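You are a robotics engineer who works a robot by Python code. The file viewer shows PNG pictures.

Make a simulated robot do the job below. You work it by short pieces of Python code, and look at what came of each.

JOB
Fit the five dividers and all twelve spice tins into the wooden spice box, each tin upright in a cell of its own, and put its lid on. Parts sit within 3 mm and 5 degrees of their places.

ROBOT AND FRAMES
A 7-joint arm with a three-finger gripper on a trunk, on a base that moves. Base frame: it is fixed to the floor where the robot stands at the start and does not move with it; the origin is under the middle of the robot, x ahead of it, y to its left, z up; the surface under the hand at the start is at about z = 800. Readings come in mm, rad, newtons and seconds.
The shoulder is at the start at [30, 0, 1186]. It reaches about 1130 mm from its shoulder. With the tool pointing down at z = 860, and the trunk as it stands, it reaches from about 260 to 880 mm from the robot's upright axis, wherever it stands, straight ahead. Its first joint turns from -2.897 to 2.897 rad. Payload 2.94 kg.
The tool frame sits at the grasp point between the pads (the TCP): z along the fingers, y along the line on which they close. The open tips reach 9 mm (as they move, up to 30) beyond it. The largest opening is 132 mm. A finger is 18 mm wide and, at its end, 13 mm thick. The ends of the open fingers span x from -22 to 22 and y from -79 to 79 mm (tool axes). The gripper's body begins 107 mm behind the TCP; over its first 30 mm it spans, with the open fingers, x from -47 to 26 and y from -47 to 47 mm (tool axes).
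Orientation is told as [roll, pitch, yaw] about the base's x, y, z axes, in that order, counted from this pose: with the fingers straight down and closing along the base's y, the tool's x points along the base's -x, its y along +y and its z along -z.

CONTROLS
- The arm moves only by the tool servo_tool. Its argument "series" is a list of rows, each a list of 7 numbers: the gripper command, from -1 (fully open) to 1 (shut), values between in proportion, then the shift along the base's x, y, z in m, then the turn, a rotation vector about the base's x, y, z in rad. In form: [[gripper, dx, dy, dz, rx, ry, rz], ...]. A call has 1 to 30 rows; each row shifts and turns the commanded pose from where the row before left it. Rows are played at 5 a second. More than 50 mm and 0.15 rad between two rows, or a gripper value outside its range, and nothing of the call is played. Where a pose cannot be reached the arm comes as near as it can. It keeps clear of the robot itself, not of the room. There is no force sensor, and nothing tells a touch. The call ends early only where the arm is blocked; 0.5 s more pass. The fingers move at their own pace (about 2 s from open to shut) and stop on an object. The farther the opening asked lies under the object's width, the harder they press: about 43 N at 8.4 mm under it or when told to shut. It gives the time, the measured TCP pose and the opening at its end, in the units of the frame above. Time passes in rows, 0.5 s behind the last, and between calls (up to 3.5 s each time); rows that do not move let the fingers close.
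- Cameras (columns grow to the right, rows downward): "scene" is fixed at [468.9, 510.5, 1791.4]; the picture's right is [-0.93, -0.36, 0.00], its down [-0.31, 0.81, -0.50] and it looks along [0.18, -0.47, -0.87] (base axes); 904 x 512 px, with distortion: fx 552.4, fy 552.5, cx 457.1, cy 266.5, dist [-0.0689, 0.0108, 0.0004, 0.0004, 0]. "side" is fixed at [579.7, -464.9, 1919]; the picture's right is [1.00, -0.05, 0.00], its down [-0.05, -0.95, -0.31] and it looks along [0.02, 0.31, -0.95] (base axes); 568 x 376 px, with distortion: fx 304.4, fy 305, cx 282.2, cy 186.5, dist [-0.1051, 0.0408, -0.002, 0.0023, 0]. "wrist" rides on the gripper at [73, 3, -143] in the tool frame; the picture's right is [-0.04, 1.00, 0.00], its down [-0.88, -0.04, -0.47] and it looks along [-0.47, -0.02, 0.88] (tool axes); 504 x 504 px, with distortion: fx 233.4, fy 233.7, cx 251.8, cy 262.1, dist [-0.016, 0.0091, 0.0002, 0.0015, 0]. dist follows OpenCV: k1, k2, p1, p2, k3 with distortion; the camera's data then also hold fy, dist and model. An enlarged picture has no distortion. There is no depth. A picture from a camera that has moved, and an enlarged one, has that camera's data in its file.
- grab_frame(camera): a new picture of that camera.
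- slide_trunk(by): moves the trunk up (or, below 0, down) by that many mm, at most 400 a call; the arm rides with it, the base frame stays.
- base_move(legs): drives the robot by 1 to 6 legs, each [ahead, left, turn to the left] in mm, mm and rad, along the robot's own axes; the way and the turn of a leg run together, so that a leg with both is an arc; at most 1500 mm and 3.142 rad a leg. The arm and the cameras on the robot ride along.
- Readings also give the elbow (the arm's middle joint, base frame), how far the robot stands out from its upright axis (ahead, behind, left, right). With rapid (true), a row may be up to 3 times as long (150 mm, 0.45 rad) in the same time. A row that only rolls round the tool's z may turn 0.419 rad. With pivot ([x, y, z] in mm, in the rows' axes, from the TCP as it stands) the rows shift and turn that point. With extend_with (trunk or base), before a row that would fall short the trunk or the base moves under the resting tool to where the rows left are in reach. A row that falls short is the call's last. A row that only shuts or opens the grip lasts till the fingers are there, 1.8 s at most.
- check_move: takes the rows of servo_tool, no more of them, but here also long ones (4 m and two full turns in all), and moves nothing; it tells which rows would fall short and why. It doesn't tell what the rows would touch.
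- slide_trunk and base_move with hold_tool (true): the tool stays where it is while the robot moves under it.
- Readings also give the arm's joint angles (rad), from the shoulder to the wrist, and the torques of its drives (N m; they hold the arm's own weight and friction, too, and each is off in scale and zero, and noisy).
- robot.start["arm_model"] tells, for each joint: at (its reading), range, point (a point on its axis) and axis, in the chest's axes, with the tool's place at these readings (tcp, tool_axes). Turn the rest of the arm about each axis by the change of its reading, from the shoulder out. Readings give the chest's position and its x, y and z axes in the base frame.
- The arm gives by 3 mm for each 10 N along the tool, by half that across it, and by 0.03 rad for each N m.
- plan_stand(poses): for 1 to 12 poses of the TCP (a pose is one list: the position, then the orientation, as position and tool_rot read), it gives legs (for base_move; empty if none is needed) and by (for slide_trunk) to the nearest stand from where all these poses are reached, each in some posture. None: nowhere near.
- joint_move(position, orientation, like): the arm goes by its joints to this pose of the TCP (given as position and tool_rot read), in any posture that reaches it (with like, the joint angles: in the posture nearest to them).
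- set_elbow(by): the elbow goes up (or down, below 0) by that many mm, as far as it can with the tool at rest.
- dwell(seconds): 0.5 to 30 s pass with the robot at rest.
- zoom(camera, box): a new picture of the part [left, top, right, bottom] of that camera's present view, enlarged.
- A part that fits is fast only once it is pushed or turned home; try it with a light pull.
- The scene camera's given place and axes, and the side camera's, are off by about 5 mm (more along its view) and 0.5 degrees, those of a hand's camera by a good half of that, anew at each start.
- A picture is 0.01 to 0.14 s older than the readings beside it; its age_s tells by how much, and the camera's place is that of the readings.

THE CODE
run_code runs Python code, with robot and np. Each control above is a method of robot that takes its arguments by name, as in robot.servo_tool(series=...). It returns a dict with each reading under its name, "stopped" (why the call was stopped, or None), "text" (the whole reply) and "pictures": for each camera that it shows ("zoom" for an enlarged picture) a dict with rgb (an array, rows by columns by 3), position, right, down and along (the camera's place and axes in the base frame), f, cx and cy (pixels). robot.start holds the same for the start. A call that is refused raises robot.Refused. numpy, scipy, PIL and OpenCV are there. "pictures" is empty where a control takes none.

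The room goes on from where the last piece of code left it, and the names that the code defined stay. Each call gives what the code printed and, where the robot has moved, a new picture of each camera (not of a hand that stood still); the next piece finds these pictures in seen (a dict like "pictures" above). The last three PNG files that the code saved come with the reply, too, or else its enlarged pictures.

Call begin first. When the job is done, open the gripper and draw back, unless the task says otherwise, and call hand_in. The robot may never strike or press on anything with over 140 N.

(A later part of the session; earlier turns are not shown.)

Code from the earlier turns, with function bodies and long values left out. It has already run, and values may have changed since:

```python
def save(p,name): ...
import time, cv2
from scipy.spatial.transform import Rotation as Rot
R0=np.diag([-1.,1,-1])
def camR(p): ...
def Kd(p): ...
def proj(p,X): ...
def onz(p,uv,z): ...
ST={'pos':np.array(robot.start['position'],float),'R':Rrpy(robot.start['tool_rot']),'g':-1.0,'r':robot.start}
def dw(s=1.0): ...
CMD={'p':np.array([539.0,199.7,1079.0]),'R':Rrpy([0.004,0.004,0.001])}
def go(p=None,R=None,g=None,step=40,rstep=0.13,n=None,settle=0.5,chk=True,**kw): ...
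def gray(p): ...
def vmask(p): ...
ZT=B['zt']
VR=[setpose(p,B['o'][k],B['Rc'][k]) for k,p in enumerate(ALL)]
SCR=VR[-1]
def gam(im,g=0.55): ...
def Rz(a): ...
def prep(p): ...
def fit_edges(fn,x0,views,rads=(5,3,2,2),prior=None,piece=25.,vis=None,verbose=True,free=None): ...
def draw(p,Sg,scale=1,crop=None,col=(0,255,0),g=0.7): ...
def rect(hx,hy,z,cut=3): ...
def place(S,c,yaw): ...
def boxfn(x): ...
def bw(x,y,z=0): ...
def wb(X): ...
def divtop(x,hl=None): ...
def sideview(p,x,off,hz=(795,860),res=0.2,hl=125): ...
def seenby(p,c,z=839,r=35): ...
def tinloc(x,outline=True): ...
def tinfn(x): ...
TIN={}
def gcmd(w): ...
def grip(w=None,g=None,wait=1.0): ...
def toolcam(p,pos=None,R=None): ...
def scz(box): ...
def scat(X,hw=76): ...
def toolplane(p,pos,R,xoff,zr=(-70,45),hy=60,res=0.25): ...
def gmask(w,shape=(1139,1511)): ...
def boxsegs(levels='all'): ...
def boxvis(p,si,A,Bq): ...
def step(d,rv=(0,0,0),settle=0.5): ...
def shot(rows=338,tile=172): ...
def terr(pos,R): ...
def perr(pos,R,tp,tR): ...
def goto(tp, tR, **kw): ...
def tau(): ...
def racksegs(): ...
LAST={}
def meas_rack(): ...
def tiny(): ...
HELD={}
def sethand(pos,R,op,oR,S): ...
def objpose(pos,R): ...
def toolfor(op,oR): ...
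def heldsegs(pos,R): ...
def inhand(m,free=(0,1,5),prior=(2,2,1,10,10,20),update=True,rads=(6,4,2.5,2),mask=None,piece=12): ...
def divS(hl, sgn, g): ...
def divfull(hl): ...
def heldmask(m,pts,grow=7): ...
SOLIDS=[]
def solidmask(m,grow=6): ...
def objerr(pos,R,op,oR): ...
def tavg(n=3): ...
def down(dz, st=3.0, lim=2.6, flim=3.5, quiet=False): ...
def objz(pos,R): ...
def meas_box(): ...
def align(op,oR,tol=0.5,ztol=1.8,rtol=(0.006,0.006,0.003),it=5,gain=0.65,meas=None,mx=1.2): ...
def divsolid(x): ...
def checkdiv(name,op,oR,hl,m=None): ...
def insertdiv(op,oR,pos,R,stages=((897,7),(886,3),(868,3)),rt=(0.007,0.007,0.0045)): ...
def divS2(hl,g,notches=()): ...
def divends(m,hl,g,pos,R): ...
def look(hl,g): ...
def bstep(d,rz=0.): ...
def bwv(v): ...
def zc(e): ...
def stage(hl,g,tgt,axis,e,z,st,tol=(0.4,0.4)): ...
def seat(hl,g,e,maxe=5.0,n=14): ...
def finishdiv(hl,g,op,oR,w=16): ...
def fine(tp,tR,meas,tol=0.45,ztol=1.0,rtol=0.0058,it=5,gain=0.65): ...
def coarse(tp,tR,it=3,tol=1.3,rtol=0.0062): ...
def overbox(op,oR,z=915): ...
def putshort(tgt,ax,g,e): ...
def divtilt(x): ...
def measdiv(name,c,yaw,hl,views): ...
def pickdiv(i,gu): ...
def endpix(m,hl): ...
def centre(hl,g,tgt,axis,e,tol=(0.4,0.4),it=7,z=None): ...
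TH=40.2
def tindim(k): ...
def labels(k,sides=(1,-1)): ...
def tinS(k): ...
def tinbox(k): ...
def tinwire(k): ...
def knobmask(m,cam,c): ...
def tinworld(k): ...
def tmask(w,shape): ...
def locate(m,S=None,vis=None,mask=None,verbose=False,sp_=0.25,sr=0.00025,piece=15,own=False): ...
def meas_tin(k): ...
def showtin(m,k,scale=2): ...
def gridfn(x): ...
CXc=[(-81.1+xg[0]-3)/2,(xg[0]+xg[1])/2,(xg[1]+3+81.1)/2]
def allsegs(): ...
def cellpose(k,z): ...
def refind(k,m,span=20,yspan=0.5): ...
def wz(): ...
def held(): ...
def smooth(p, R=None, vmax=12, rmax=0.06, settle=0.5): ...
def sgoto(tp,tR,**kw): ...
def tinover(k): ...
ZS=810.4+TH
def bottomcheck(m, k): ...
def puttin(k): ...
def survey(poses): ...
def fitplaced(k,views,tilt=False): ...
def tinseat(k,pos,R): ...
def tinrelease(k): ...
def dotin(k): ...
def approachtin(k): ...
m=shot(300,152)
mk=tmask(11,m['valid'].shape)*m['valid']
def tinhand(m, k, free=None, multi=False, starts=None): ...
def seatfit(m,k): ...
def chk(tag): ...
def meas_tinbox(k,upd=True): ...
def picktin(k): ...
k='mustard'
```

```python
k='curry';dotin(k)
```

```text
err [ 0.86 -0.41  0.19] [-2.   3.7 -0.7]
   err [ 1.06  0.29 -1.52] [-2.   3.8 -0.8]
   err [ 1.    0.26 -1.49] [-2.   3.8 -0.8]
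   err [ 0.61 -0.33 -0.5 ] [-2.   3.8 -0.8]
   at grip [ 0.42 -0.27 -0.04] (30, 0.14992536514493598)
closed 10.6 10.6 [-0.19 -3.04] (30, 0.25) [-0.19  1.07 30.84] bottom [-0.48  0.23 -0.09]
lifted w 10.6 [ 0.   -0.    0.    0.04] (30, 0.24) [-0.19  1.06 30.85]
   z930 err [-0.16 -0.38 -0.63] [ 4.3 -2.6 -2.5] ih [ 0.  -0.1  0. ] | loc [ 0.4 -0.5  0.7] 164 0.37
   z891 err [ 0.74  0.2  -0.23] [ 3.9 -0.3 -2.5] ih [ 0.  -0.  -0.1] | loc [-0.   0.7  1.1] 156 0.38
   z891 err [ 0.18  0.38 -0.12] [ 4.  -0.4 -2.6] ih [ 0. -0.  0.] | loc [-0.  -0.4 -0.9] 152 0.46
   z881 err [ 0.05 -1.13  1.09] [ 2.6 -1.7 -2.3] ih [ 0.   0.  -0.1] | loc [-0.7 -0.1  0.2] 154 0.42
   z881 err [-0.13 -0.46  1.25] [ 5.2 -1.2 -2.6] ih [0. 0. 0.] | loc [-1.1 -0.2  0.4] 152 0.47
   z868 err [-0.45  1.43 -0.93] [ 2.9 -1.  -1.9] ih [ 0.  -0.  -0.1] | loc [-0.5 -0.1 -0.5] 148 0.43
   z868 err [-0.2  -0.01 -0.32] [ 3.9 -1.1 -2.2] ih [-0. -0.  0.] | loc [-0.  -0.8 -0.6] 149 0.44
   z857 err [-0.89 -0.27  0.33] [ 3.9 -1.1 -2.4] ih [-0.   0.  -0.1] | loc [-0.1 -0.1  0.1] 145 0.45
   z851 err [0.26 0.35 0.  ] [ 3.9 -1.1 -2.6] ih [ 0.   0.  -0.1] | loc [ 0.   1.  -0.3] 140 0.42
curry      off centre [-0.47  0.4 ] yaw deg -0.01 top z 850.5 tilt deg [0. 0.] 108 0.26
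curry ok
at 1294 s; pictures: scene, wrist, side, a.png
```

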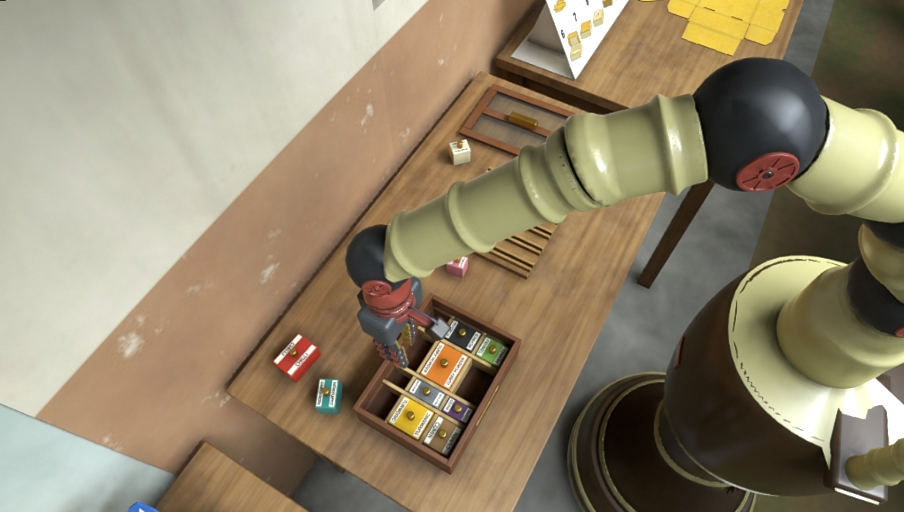

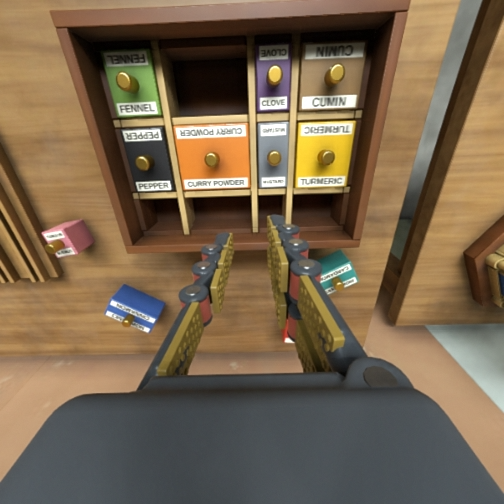

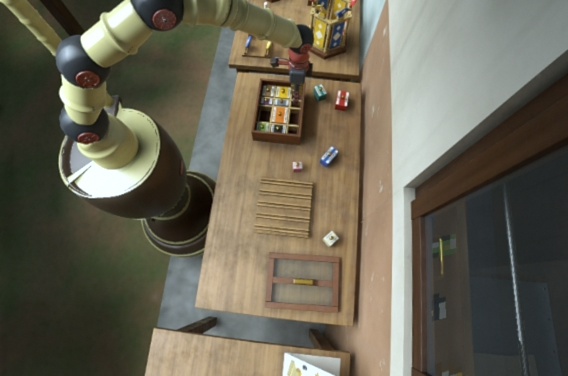

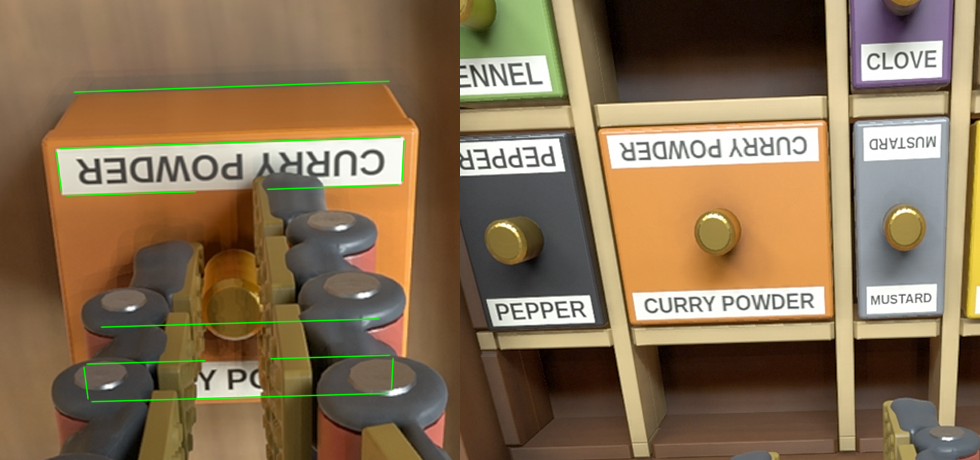

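```python
CXc[2]=61.85
k='cinnamon';dotin(k)
```

```text
err [-0.36  1.09 -0.43] [ 5.8 -4.1 -5.1]
   err [-1.42 -1.91 -0.68] [ 5.8 -4.1 -5. ]
   err [-0.53 -1.21 -0.68] [ 5.8 -4.1 -5. ]
   err [-0.28 -0.54 -0.94] [ 5.8 -4.1 -5. ]
   at grip [-0.82 -0.19 -0.18] (14, 0.14649176155875904)
closed 10.9 10.9 [0.68 5.17] (16, 0.14) [-0.19  1.06 31.85] bottom [-0.78 -0.04 -0.09]
lifted w 10.9 [-0.    0.01  0.   -0.05] (16, 0.14) [-0.2   1.06 31.85]
   z930 err [0.49 0.12 0.33] [ 5.1 -1.1  1.6] ih [0.  0.  0.9] | loc [-1.6 -0.3  0.3] 185 0.32
   z891 err [0.56 0.6  0.92] [ 5.  -1.   1.5] ih [ 0.  -0.  -0.1] | loc [ 0.2 -1.   0.1] 154 0.39
   z891 err [-0.35  0.01  0.68] [ 5.1 -1.   1.5] ih [ 0. -0. -0.] | loc [-1.  -0.1 -1. ] 153 0.38
   z881 err [ 0.09  0.92 -0.48] [ 5.1 -1.   1.4] ih [0.  0.  0.1] | loc [-1.2 -1.  -0.6] 155 0.39
   z881 err [ 0.53  0.12 -0.37] [ 5.1 -0.   1.2] ih [-0. -0. -0.] | loc [-0.4 -0.4 -0. ] 145 0.34
   z868 err [ 0.72 -0.33 -0.68] [5.1 2.  0.1] ih [0.  0.  0.4] | loc [-0.6 -0.6  0.2] 135 0.36
   z857 err [ 0.28 -1.39  0.5 ] [ 9.  -0.9  1.6] ih [-0.   0.   0.3] | loc [ 0.5 -0.2 -0.2] 133 0.35
   z857 err [-0.26 -1.27  0.71] [ 6.9 -1.8  0.8] ih [-0.   0.   0.3] | loc [ 0.6 -0.2 -0.2] 131 0.39
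   z851 err [-0.64 -1.25 -0.01] [7.7 0.1 1.7] ih [-0.   0.   0.3] | loc [ 0.4  0.8 -0.8] 127 0.44
cinnamon   off centre [-0.81  0.71] yaw deg 0.32 top z 850.9 tilt deg [0. 0.] 106 0.27
cinnamon ok
at 1375 s; pictures: scene, wrist, side, a.png
```

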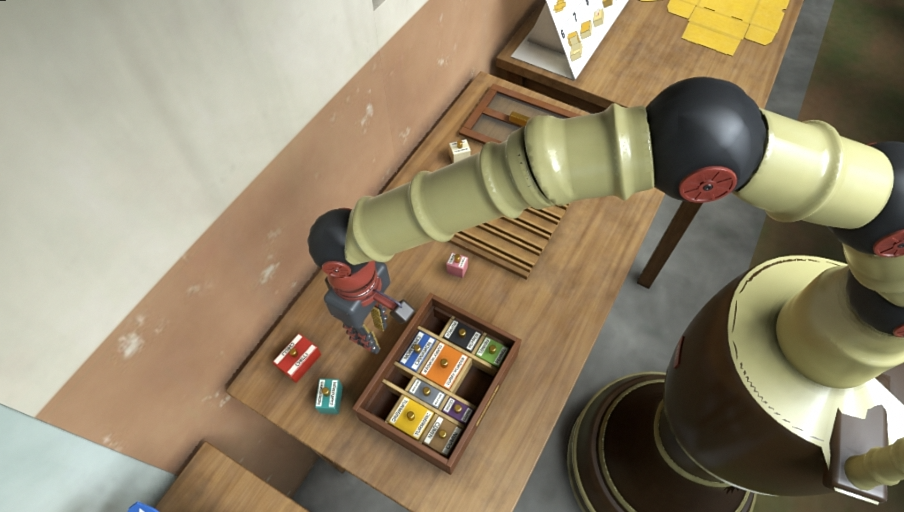

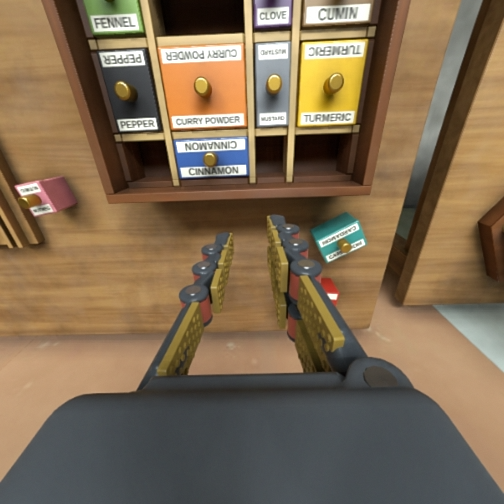

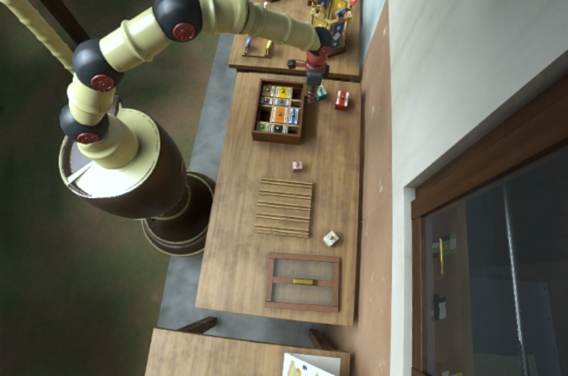

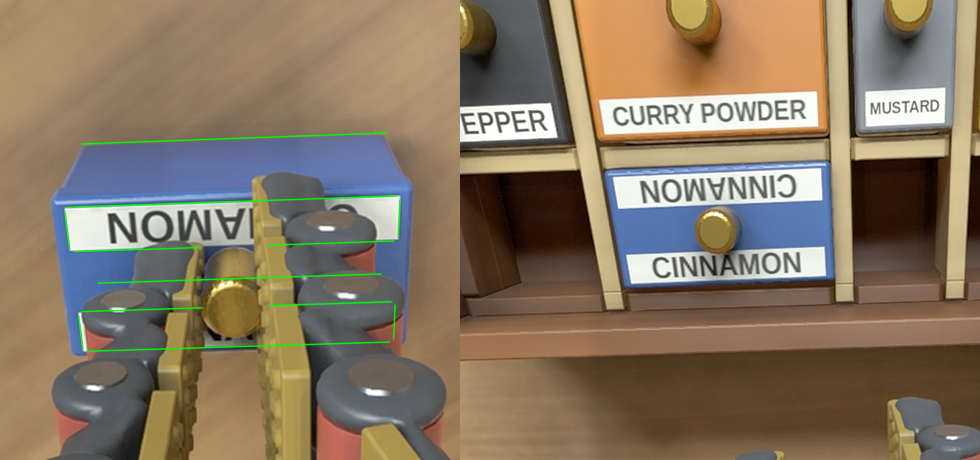

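```python
k='nutmeg';picktin(k);save(showtin(LAST['m'],k,2),'a.png')
```

```text
err [ 1.32 -0.66 -0.87] [ 1.  -0.  -1.6]
   err [-0.51 -0.64 -0.18] [ 1.  -0.  -1.6]
   err [-0.08 -1.05 -0.98] [ 1.  -0.  -1.6]
   err [ 0.   -1.04 -1.07] [ 1.  -0.  -1.6]
   err [-1.02  0.66  0.09] [ 1.   0.  -2.6]
   err [-0.36  0.83  1.07] [ 1.   0.  -2.6]
   err [-2.06  0.    4.5 ] [ 1.  -0.  -2.6]
   err [ 1.34 -0.28 -1.33] [ 1.  -0.  -2.6]
   at grip [-0.76  0.55  0.06] (13, 0.15752227876926833)
closed 11.0 11.0 [ -0.74 -56.12] (4, 0.11) [-0.2   1.03 30.2 ] bottom [-1.26 -0.17  0.23]
at 1403 s; pictures: scene, wrist, side, a.png
```

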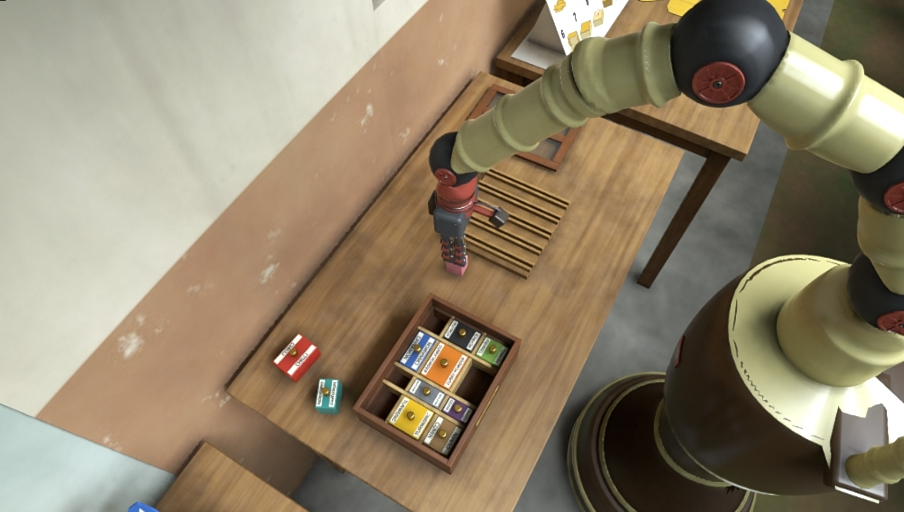

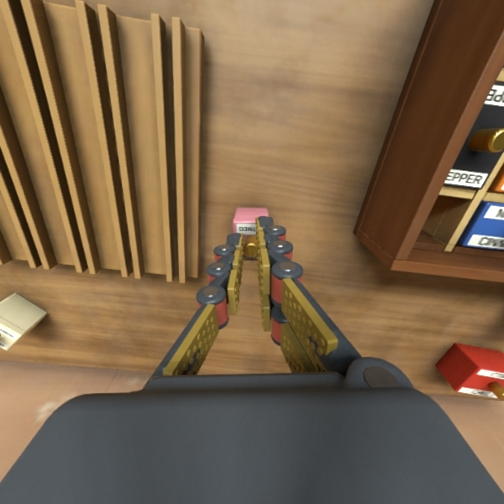

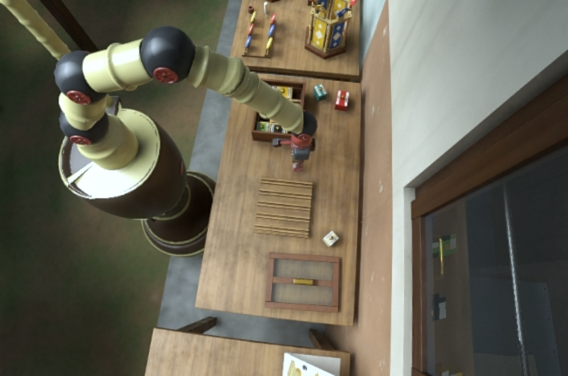

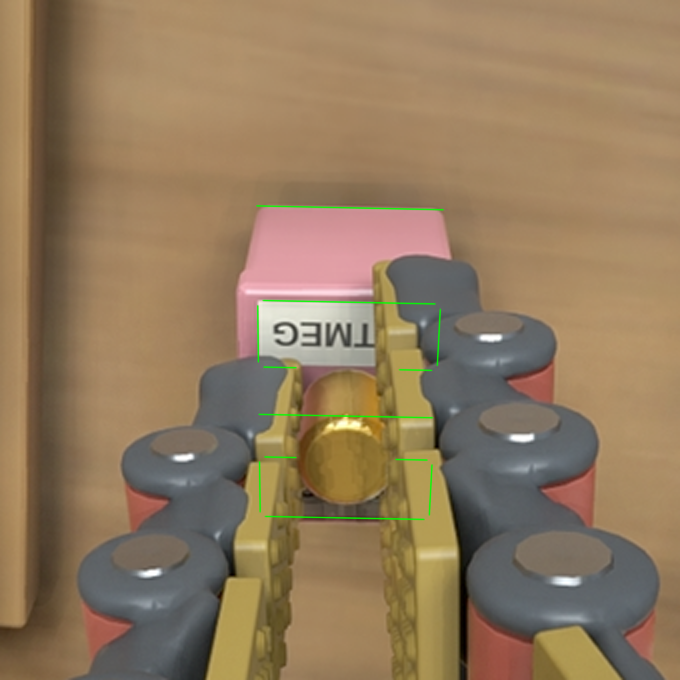

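```python
hx,hy=tindim(k)[:2]
HELD['S']=np.concatenate([HELD['S'],[[(-hx+1.1-1.26,-hy+3,-TH),(-hx+1.1-1.26,hy-3,-TH)]]])
m=LAST['m'];print(tinhand(m,k),HELD['p']);a=showtin(m,k,460/340);LAST['pic']=None
print(puttin(k));save(LAST['pic'] if LAST['pic'] is not None else gam(LAST['m']['rgb'][450:910,500:1020],0.7),'a.png')
```

```text
(array([-0.  ,  0.  ,  0.  , -0.  , -0.  ,  0.07]), 10, 0.16) [-0.2   1.03 30.2 ]
lifted w 11.0 [-0.   -0.01 -0.07 -1.76] (10, 0.15) [-0.2   1.02 30.13]
   z930 err [0.22 0.32 0.45] [  2.2  -1.8 -14.3] ih [0.1 0.5 9.6] | loc [-0.  -0.1  0.7] 179 0.32
   z930 err [0.52 0.05 0.58] [ 5.1 -0.8 -6.4] ih [ 0.  -0.   0.4] | loc [-0.2  0.3  0.8] 176 0.28
   z891 err [0.89 1.07 0.6 ] [ 5.1 -0.7 -0.3] ih [-0.  -0.2 -6. ] | loc [-0.7  0.3 -0.1] 149 0.28
   z891 err [0.11 0.51 0.54] [ 5.1 -0.7 -1. ] ih [-0.   0.   0.5] | loc [-1.  -0.7  0.9] 147 0.27
   z891 err [0.16 0.52 0.5 ] [ 5.1 -0.7 -0.5] ih [-0.  -0.  -0.4] | loc [-0.9 -0.7  0.9] 147 0.26
   z891 err [-0.53 -0.1   0.57] [ 5.1 -0.7 -1.2] ih [ 0.  -0.   0.7] | loc [-0.7  0.1 -0.1] 147 0.32
   z891 err [ 0.24 -0.13  0.63] [ 5.  -0.7 -0.5] ih [-0.  -0.  -0.7] | loc [-0.9  0.8  0.1] 145 0.26
   z881 err [ 0.13  0.71 -1.14] [ 5.1 -0.6  3.5] ih [-0.  -0.3 -4. ] | loc [-0.9  0.2  0.1] 146 0.30
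   z881 err [ 0.12  0.14 -0.71] [ 5.  -0.6 15.7] ih [ -0.1  -0.6 -12.3] | loc [-0.4  0.4  0.2] 140 0.31
Traceback (most recent call last):
  File "code75", line 25, in puttin
    ok,pos,R=tinseat(k,pos,R)
             ~~~~~~~^^^^^^^^^
  File "code77", line 16, in tinseat
    pos,R,d=align(op,oR,tol=tol,ztol=9,rtol=(0.015,0.015,0.015),meas=f,it=it if ok else 0,mx=0.9)
            ~~~~~^^^^^^^^^^^^^^^^^^^^^^^^^^^^^^^^^^^^^^^^^^^^^^^^^^^^^^^^^^^^^^^^^^^^^^^^^^^^^^^^
  File "code30", line 29, in align
    pos,R=(meas or meas_box)();d,rv=objerr(pos,R,op,oR);db=d@Rz(BOX['yaw']);print('   z%.0f err'%op[2],db,np.round((rv@Rz(BOX['yaw']))*1000,1),LAST['info'])
          ~~~~~~~~~~~~~~~~~~^^
  File "code81", line 21, in f
    HELD['p'],HELD['R']=keep;raise RuntimeError('in-hand fit changed %s'%(ih,))
                             ^^^^^^^^^^^^^^^^^^^^^^^^^^^^^^^^^^^^^^^^^^^^^^^^^^
RuntimeError: in-hand fit changed (array([ 0.01, -0.06,  2.2 , -0.  ,  0.  ,  4.67]), 10, 0.35)
at 1434 s; pictures: scene, wrist, side, 5852_zoom.png, 5853_zoom.png, 5854_zoom.png
```

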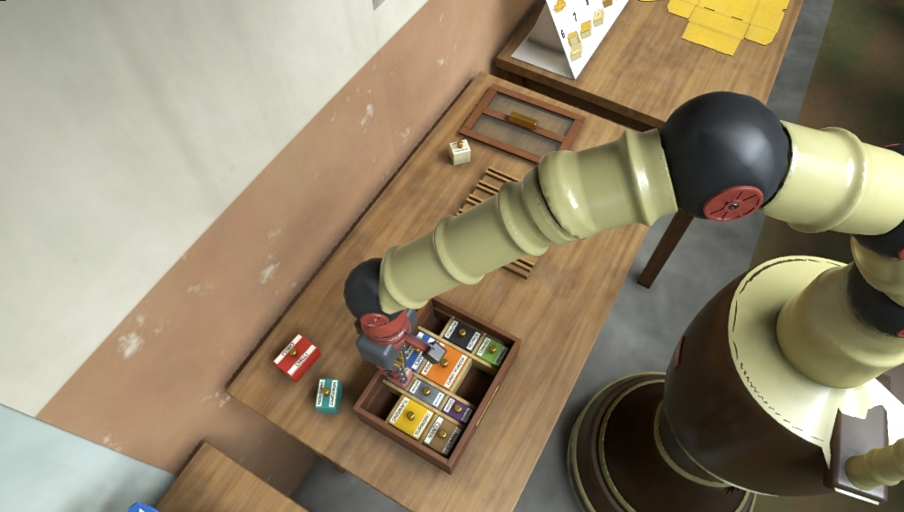

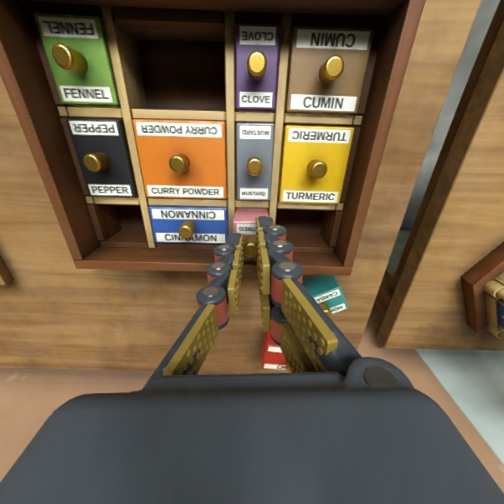

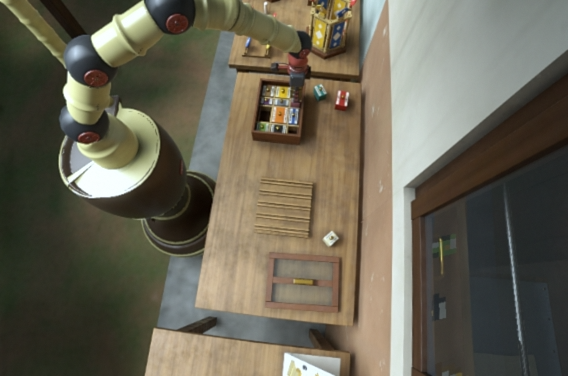

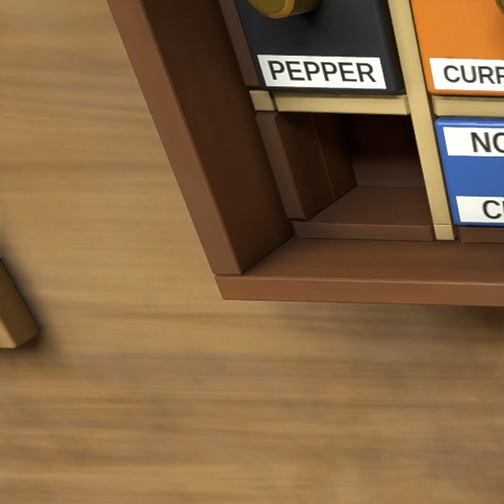

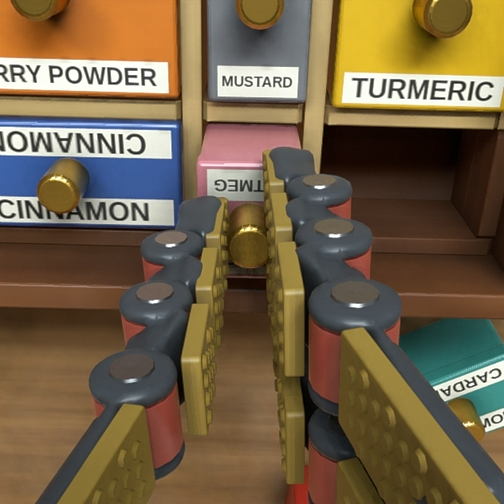

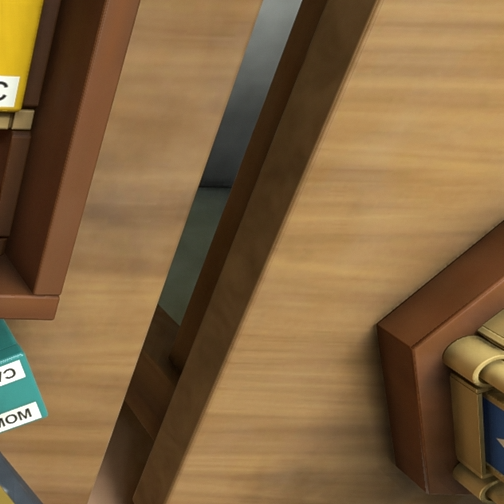

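```python
HELD['S']=tinS(k);HELD['p'][2]=30.4;print(tinhand(LAST['m'],k),HELD['p'])
f=meas_tinbox(k,False);op,oR=cellpose(k,881);pos,R,d=align(op,oR,tol=0.65,ztol=9,rtol=(0.02,0.02,0.03),meas=f,it=2,mx=0.9)
def tinseat2(k,pos,R,stages=((868,3.3,2,0.8),(857,3,1,1.0))):
    f=meas_tinbox(k,False)
    for z,st,it,tol in stages:
        ok=down(objz(pos,R)-z,st=st,lim=3.3,quiet=True);op,oR=cellpose(k,z)
        pos,R,d=align(op,oR,tol=tol,ztol=9,rtol=(0.02,0.02,0.03),meas=f,it=it if ok else 0,mx=0.9)
        if not ok or d[2]<-2.8: return False,pos,R
    ok=down(objz(pos,R)-ZS+1.2,st=2,lim=3.3,quiet=True);op,oR=cellpose(k,ZS);pos,R,d=align(op,oR,meas=f,it=0)
    return abs(d[2])<1.5,pos,R
ok,pos,R=tinseat2(k,pos,R);print(ok)
if ok: tinrelease(k)
save(LAST['pic'] if ok else gam(LAST['m']['rgb'][450:910,500:1020],0.7),'a.png')
```

```text
(array([ 0.  ,  0.1 ,  2.13, -0.  , -0.  , 22.57]), 4, 0.06) [-0.2   1.02 32.53]
   z881 err [-0.66  0.23  2.36] [  1.3   6.3 -15.5] ih [0.  0.  2.2] | loc [-1.8 -0.  -0.1] 144 0.32
   z881 err [-0.28 -0.99  2.43] [  2.9   6.4 -14.7] ih [0.  0.  2.1] | loc [-0.3 -0.3  0.4] 136 0.31
   z881 err [-0.03 -0.42  2.52] [  1.5   5.4 -15.6] ih [0.  0.  2.1] | loc [-1.3 -0.3 -0.7] 145 0.33
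   z868 err [-0.76  0.44 -1.49] [  1.3   5.5 -15.4] ih [0.  0.  2.3] | loc [-0.2 -0.2 -0.6] 126 0.38
   z857 err [-0.35 -0.06  0.19] [  1.4   7.9 -15.3] ih [0.  0.  2.2] | loc [-0.8  0.7  0.6] 126 0.39
   z851 err [-0.77 -0.19  0.43] [  0.8   8.2 -14.8] ih [0.  0.  2.4] | loc [ 0.2 -1.5 -0.5] 113 0.37
True
nutmeg     off centre [-0.32 -0.03] yaw deg 0.92 top z 851.0 tilt deg [0. 0.] 42 0.27
at 1464 s; pictures: scene, wrist, side, a.png
```

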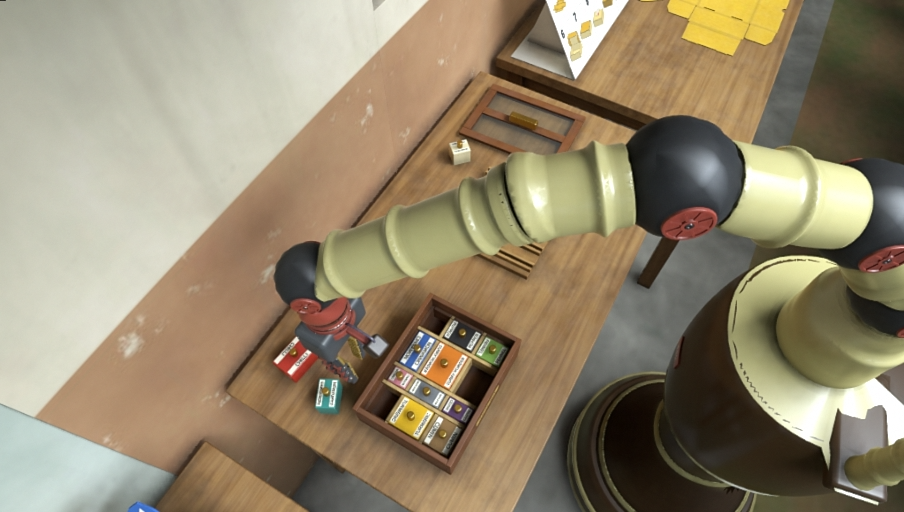

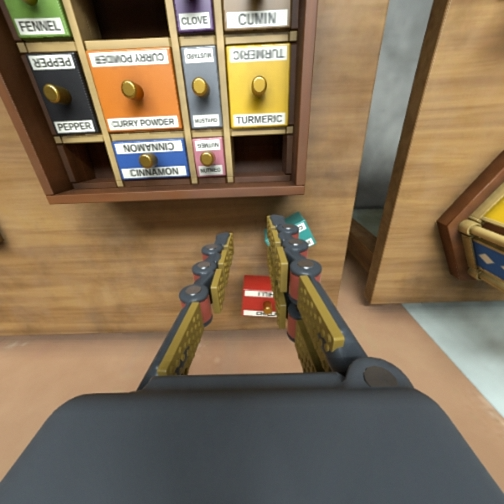

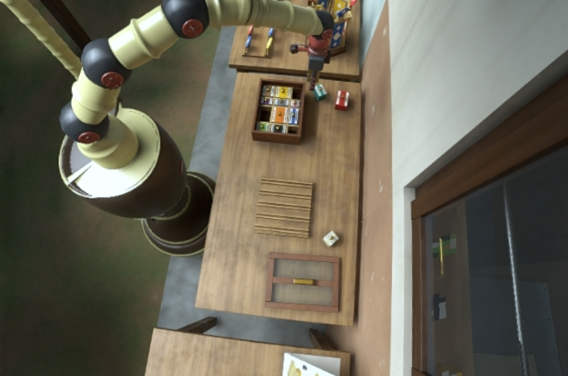

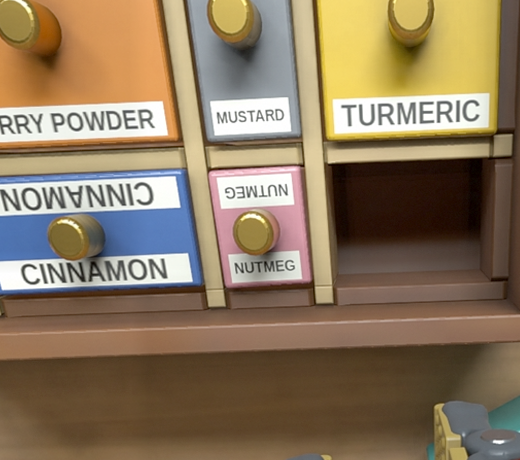

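```python
def meas_tinbox(k,upd=True):
    def f():
        held();m=shot();LAST['m']=m;keep=(HELD['p'].copy(),HELD['R'].copy());ih=tinhand(m,k,multi=upd)
        if not upd: HELD['p'],HELD['R']=keep
        elif ih[1]<5 or ih[2]>0.55 or np.abs(ih[0][:2]).max()>0.7 or abs(ih[0][5])>25 or ih[0][2]<-1.2 or HELD['p'][2]>36.5:
            HELD['p'],HELD['R']=keep;raise RuntimeError('in-hand fit changed %s'%(ih,))
        pos,R=locate(m,allsegs(),boxvis,mask=heldmask(m,HELD['hull'])*solidmask(m,4))
        LAST['info']='ih %s | loc %s %d %.2f'%(np.round(ih[0][[1,2,5]],1),np.round(m['loc'][0][:3],1),m['loc'][1],m['loc'][2])
        return pos,R
    return f
def tinover(k):
    LAST['hold']=True
    sgoto([ST['pos'][0],ST['pos'][1],962],CMD['R'],vmax=9);chk('lifted')
    op,oR=cellpose(k,930);tp,tR=toolfor(op,oR);sgoto(tp,tR,vmax=15);held()
    pos,R,d=align(op,oR,tol=1.5,ztol=3.5,rtol=(0.009,0.009,0.010),meas=meas_tinbox(k),mx=3,gain=0.85)
    assert down(objz(pos,R)-891,st=13,lim=3.5,quiet=True)
    op[2]=891;return align(op,oR,tol=0.5,ztol=1.9,rtol=(0.008,0.008,0.008),meas=meas_tinbox(k),it=7)
def tinrelease(k):
    LAST['hold']=False;step((0,0,0.6));w=grip(17)
    go(CMD['p']+[0,0,20],step=4,settle=0);go(CMD['p']+[0,0,55],step=15)
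    op,oR=cellpose(k,ZS);a=np.linspace(0,6.28,8)
    SOLIDS.append(tinbox(k)[::2]@oR.T+op);SOLIDS.append(np.array([op+[7*np.cos(t),7*np.sin(t),h] for t in a for h in (0,17)]))
    grip(28);q=wb(op);y=np.clip(q[1],-60,40);vs=survey([((min(q[0]+70,110),y-30,955),0),((min(q[0]+60,110),y+35,955),0)]);LAST['m']=vs[1];fitplaced(k,vs)
    u,v=proj(vs[1],op)[0].astype(int);LAST['pic']=gam(vs[1]['rgb'][max(0,v-230):max(0,v-230)+460,max(0,u-260):max(0,u-260)+520],0.75)
k='cardamom';dotin(k)
```

```text
err [ 1.25 -0.73 -0.15] [ 3.5  2.2 -1.7]
   err [ 2.79 -0.57 -0.57] [ 3.5  2.2 -1.6]
   err [ 0.36 -0.2  -0.27] [ 3.5  2.2 -1.6]
   at grip [0.67 0.34 0.47] (9, 0.07363895598598823)
closed 10.9 10.9 [-0.18 56.47] (9, 0.03) [-0.2   1.11 30.34] bottom [-0.44  0.12  0.07]
lifted w 10.9 [ 0.01 -0.   -0.02 -0.51] (9, 0.04) [-0.2   1.11 30.32]
   z930 err [-0.06  1.26  1.17] [ 0.9 -0.9 -5. ] ih [-0.   0.1  1.5] | loc [-0.3 -0.   0.4] 150 0.40
   z891 err [-0.27  0.36  1.33] [ 2.1  1.9 -5.5] ih [-0.  0. -0.] | loc [-1.7 -1.  -0. ] 135 0.32
   z881 err [-0.84  0.39 -1.06] [ 2.1  1.9 -5.3] ih [-0.   0.  -0.2] | loc [-0.9 -0.2 -0.2] 121 0.33
   z881 err [-0.12  0.14 -0.87] [ 2.1  1.9 -5.6] ih [0.  0.  0.1] | loc [-1.2 -0.6 -0.8] 127 0.33
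   z868 err [-0.22  0.41 -1.75] [ 0.2  1.1 -4.7] ih [ 0.   0.  -0.1] | loc [ 0.3 -1.   0.8] 114 0.44
   z857 err [0.24 0.41 0.44] [-0.8  1.1 -5.5] ih [-0.   0.  -0.3] | loc [-0.2 -0.4  0.6] 102 0.50
   z851 err [ 0.53 -0.49 -0.2 ] [-2.   0.  -5.7] ih [-0.   0.  -0.4] | loc [ 0.1 -0.6  0.2] 102 0.55
cardamom   off centre [-0.71  0.66] yaw deg 0.05 top z 851.0 tilt deg [0. 0.] 74 0.22
cardamom ok
at 1532 s; pictures: scene, wrist, side, a.png
```

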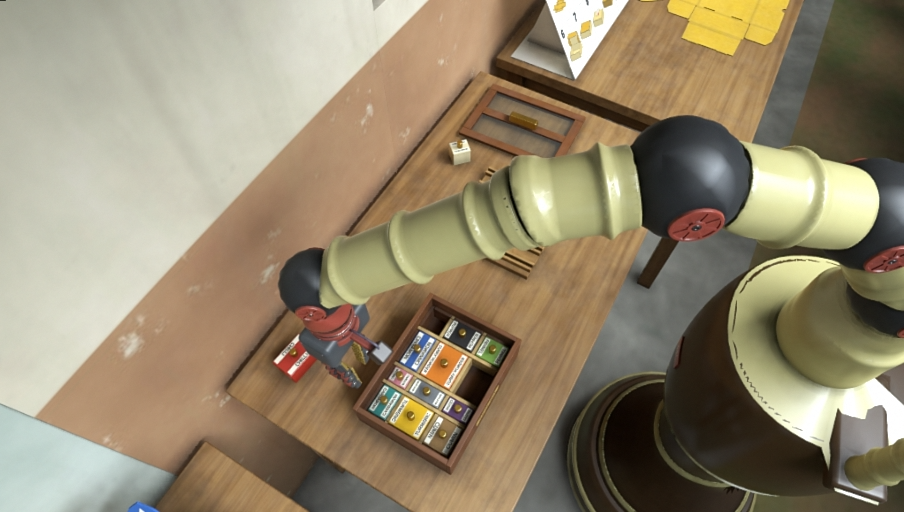

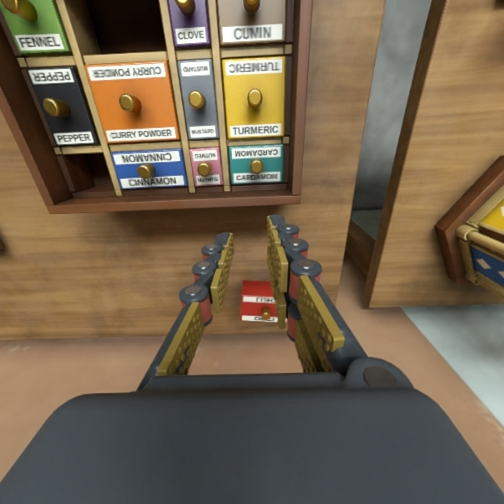

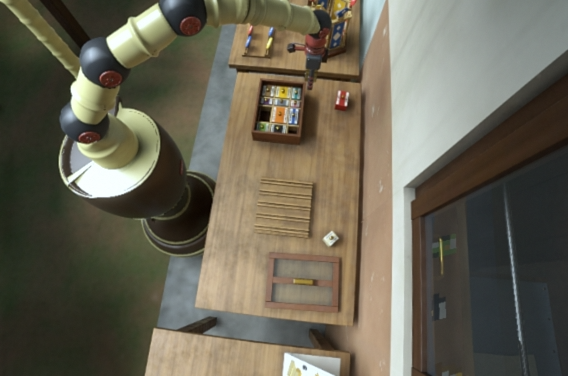

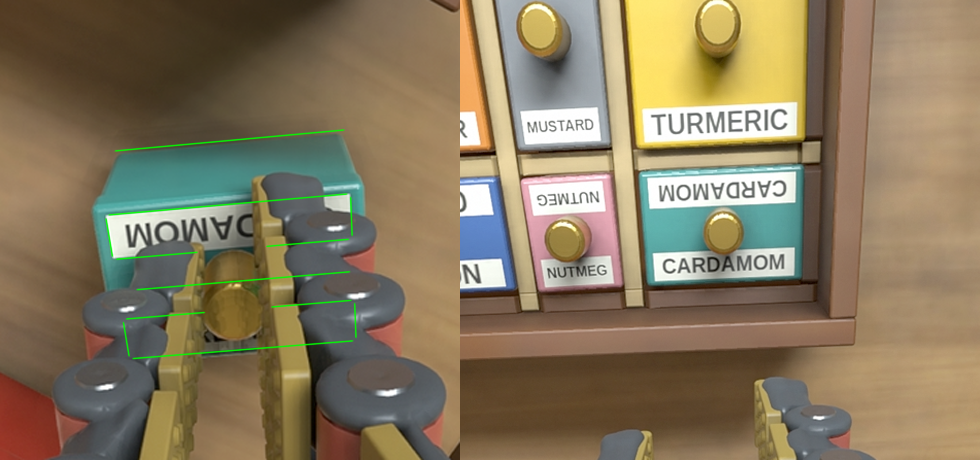

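```python
print('table far edge',wb(onz(SCR,[(8,997),(778,30),(400,510)],ZT)))
print('table near edge',wb(onz(SCR,[(1397,266),(878,1349)],ZT)), 'robot',wb([1,4.4,0]))
for kk in ('fenugreek','chilli','mustard'): print(kk,wb(np.r_[TIN[kk]['x'][:2],0]))
def wallview(p,d,yr=(-650,150),zr=(800,1150),res=1.5):
    K,_=Kd(p);Rc=camR(p);org=bw(d,yr[0],zr[1]);H=K@Rc@np.c_[bwv((0,res,0)),np.array([0,0,-res]),org-p['position']]
    sz=(int((yr[1]-yr[0])/res),int((zr[1]-zr[0])/res));g=cv2.GaussianBlur(gray(p),(0,0),1.5)
    return cv2.warpPerspective(g,H,sz,flags=cv2.INTER_LINEAR|cv2.WARP_INVERSE_MAP),cv2.warpPerspective(vmask(p),H,sz,flags=cv2.INTER_NEAREST|cv2.WARP_INVERSE_MAP)
out=[]
for d in np.arange(310,380,3.):
    s=0
    a,ma=wallview(SCR,d);a=a-cv2.GaussianBlur(a,(0,0),8)
    for j in (15,16,6,13,14):
        b,mb=wallview(VR[j],d);b=b-cv2.GaussianBlur(b,(0,0),8);mm=cv2.erode(ma*mb,np.ones((35,35),np.uint8))>0;mm[-20:]=False
        if mm.sum()>2000: s+=np.corrcoef(a[mm],b[mm])[0,1]
    out.append((round(s,2),d))
print(sorted(out)[::-1][:5])
out=[]
for d in np.arange(240,330,3.):
    s=0
    a,ma=wallview(SCR,d);a=a-cv2.GaussianBlur(a,(0,0),8)
    for j in (15,16,6,13,14):
        b,mb=wallview(VR[j],d);b=b-cv2.GaussianBlur(b,(0,0),8);mm=cv2.erode(ma*mb,np.ones((35,35),np.uint8))>0;mm[-20:]=False
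        if mm.sum()>2000: s+=np.corrcoef(a[mm],b[mm])[0,1]
    out.append((round(s,2),d))
print(sorted(out)[::-1][:5])
# outline of the hand in the tool's y=0 plane, from the first scene mosaic
pos0=np.array([400,-100,1100.])+[2,-2,1]
K,_=Kd(SCR);H=K@camR(SCR)@np.c_[np.array([-1,0,0.])*0.6,np.array([0,0,-0.6]),pos0+[150,0,330]-SCR['position']]
im=cv2.warpPerspective(SCR['rgb'],H,(500,620),flags=cv2.INTER_CUBIC|cv2.WARP_INVERSE_MAP)
for x in range(-140,150,20): c=int((150+x)/0.6);cv2.line(im,(c,0),(c,620),(0,255,0) if x else (255,255,0),1) if x in(-100,-80,-60,0) else None
save(im,'a.png')
```

```text
table far edge [[ 340.99  210.3   798.89]
 [ 344.65 -783.99  798.89]
 [ 339.86 -204.61  798.89]]
table near edge [[-212.34 -788.16  798.89]
 [-213.23  121.78  798.89]] robot [-561.31 -309.26    0.  ]
fenugreek [ 242.97 -496.21    0.  ]
chilli [257.24  92.61   0.  ]
mustard [ 241.82 -351.33    0.  ]
[(np.float64(2.75), np.float64(337.0)), (np.float64(2.65), np.float64(340.0)), (np.float64(2.58), np.float64(367.0)), (np.float64(2.03), np.float64(364.0)), (np.float64(2.03), np.float64(343.0))]
[(np.float64(1.13), np.float64(246.0)), (np.float64(1.07), np.float64(243.0)), (np.float64(0.96), np.float64(249.0)), (np.float64(0.9), np.float64(252.0)), (np.float64(0.89), np.float64(240.0))]
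at 1532 s; pictures: a.png
```

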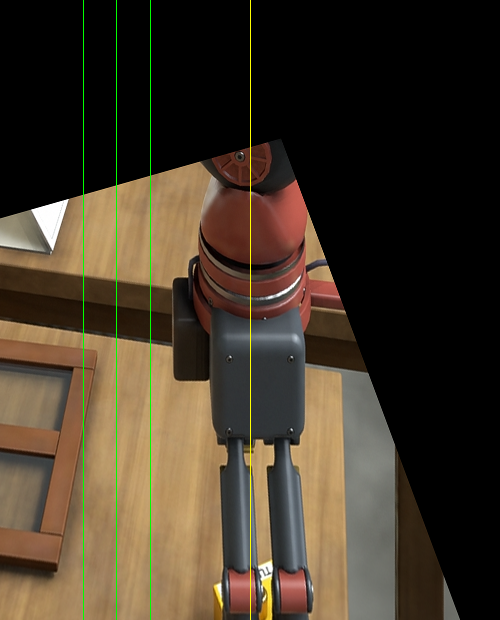

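```python
k='fenugreek';picktin(k);save(showtin(LAST['m'],k,2),'a.png')
```

```text
err [3.15 2.92 0.83] [-0.6  0.8 -3.7]
   err [-0.69  0.19  1.44] [-0.6  0.8 -3.7]
   err [-1.28 -0.57  0.53] [-0.6  0.8 -3.7]
   err [-0.42  0.03  0.2 ] [-0.6  0.8 -3.7]
   at grip [-0.76 -0.12 -0.35] (19, 0.3594480789075249)
closed 10.9 10.9 [ 2.97 87.81] (12, 0.29) [-0.21  0.88 34.32] bottom [0.07 0.08 0.59]
Traceback (most recent call last):
  File "code89", line 2, in <module>
    k='fenugreek';picktin(k);save(showtin(LAST['m'],k,2),'a.png')
                  ~~~~~~~^^^
  File "code81", line 32, in picktin
    if HELD['p'][2]>33.3: raise RuntimeError('tin has slid in the fingers')
                          ^^^^^^^^^^^^^^^^^^^^^^^^^^^^^^^^^^^^^^^^^^^^^^^^^
RuntimeError: tin has slid in the fingers
at 1558 s; pictures: scene, wrist, side, 6247_zoom.png, 6248_zoom.png, 6249_zoom.png
```

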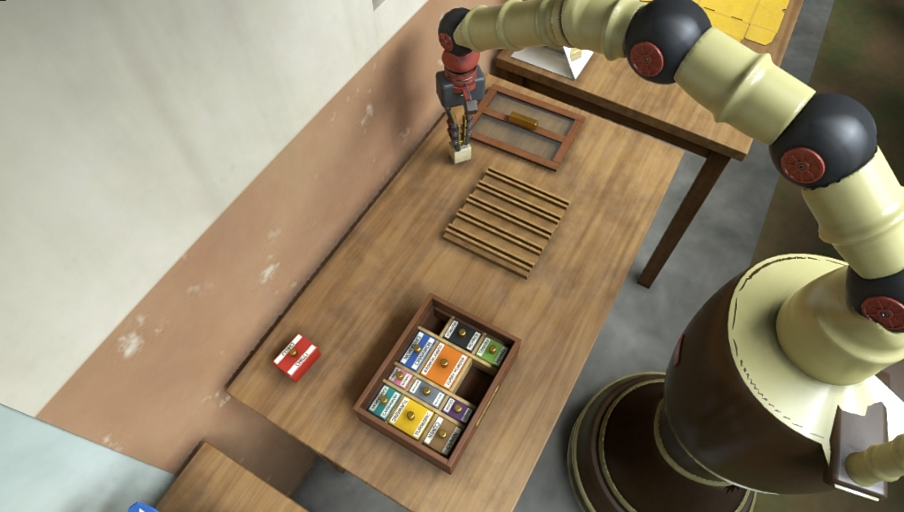

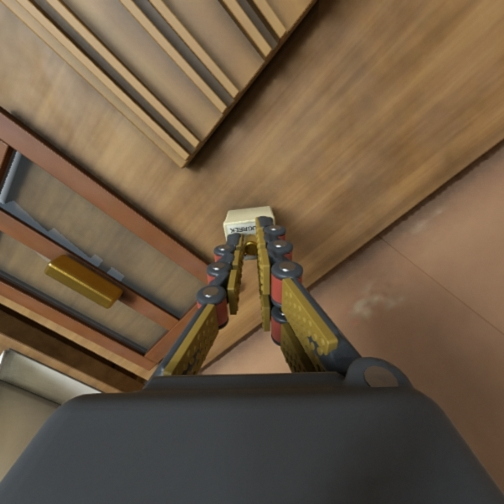

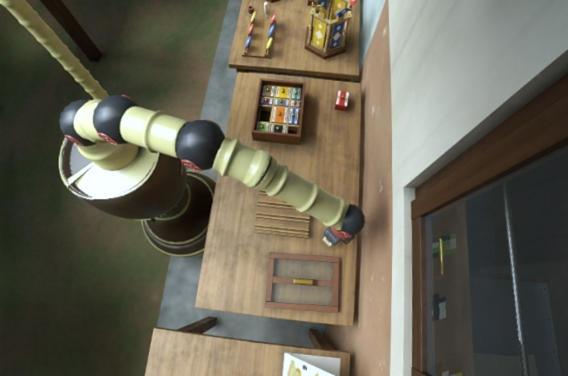

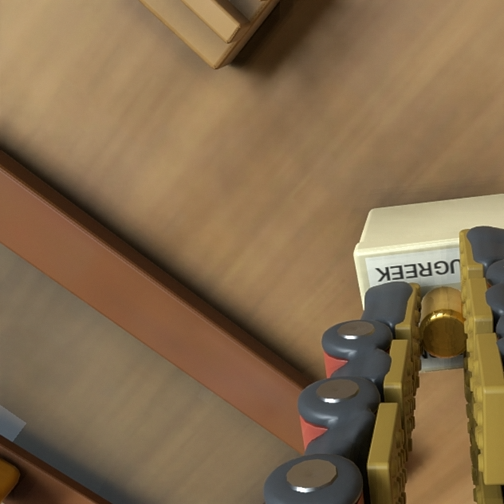

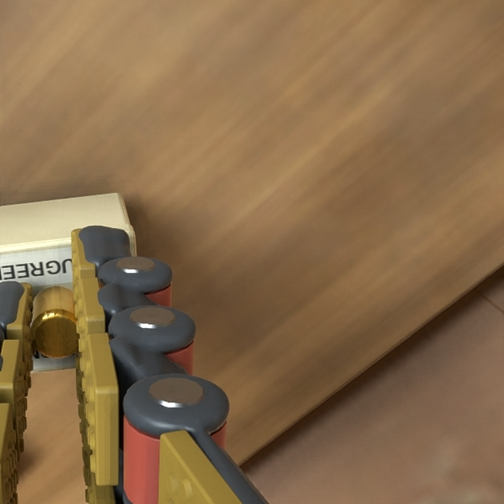

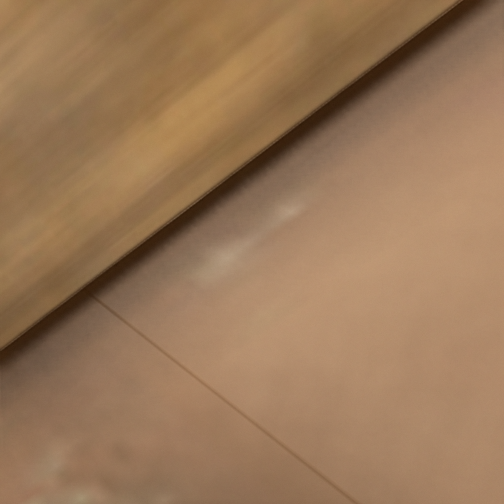

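```python
m=LAST['m'];a=showtin(m,k,2);s=scat(ST['pos']-[0,0,40]);p_,Ro=objpose(ST['pos'],ST['R']);b=draw(s,tinwire(k)[[4,5,6,7]]@Ro.T+p_,g=0.9,crop=(367,171,537,341),scale=4);save(np.hstack([a,b]),'a.png');print(ST['pos'],p_)
```

```text
[ 761.5 -311.7  879.4] [ 762.26 -311.26  845.07]
at 1558 s; pictures: a.png
```

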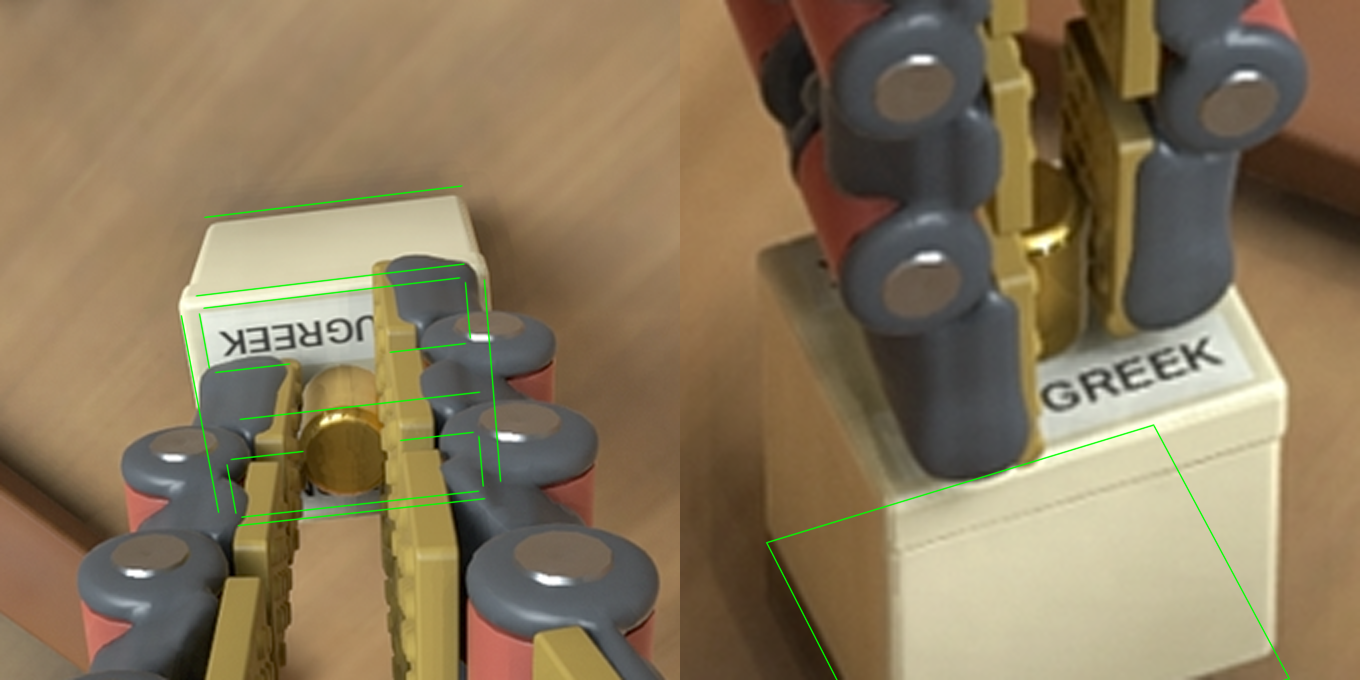

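```python
def chroma(m):
    q=dict(m);L=cv2.GaussianBlur(np.log(m['rgb'].astype(np.float32)+12),(0,0),0.8);c=(L[...,2]-0.5*(L[...,0]+L[...,1]))*3
    prep(q);q['L']=np.dstack([c,c*0,c*0]);return q
_tinhand=tinhand
def tinhand(m,k,**kw): return _tinhand(chroma(m) if k=='fenugreek' else m,k,**kw)
HELD['S']=labels(k);HELD['p'][2]=31.35
print(tinhand(m,k,starts=[(0,a) for a in (0,.02,-.02)]),HELD['p'],Rot.from_matrix(R0@HELD['R']).as_rotvec()*1000,bottomcheck(m,k))
q=dict(m);c=chroma(m)['L'][...,0];q['rgb']=np.repeat(np.clip(200+c*250,0,255).astype(np.uint8)[...,None],3,2)
save(np.hstack([showtin(m,k,2),showtin(q,k,2)]),'a.png')
```

```text
(array([ 0.02,  0.26,  0.73, -0.  , -0.  , -7.92]), 6, 0.05) [-0.19  1.14 32.08] [-1.    0.03 76.15] [-0.54 -0.01  0.14]
at 1558 s; pictures: a.png
```

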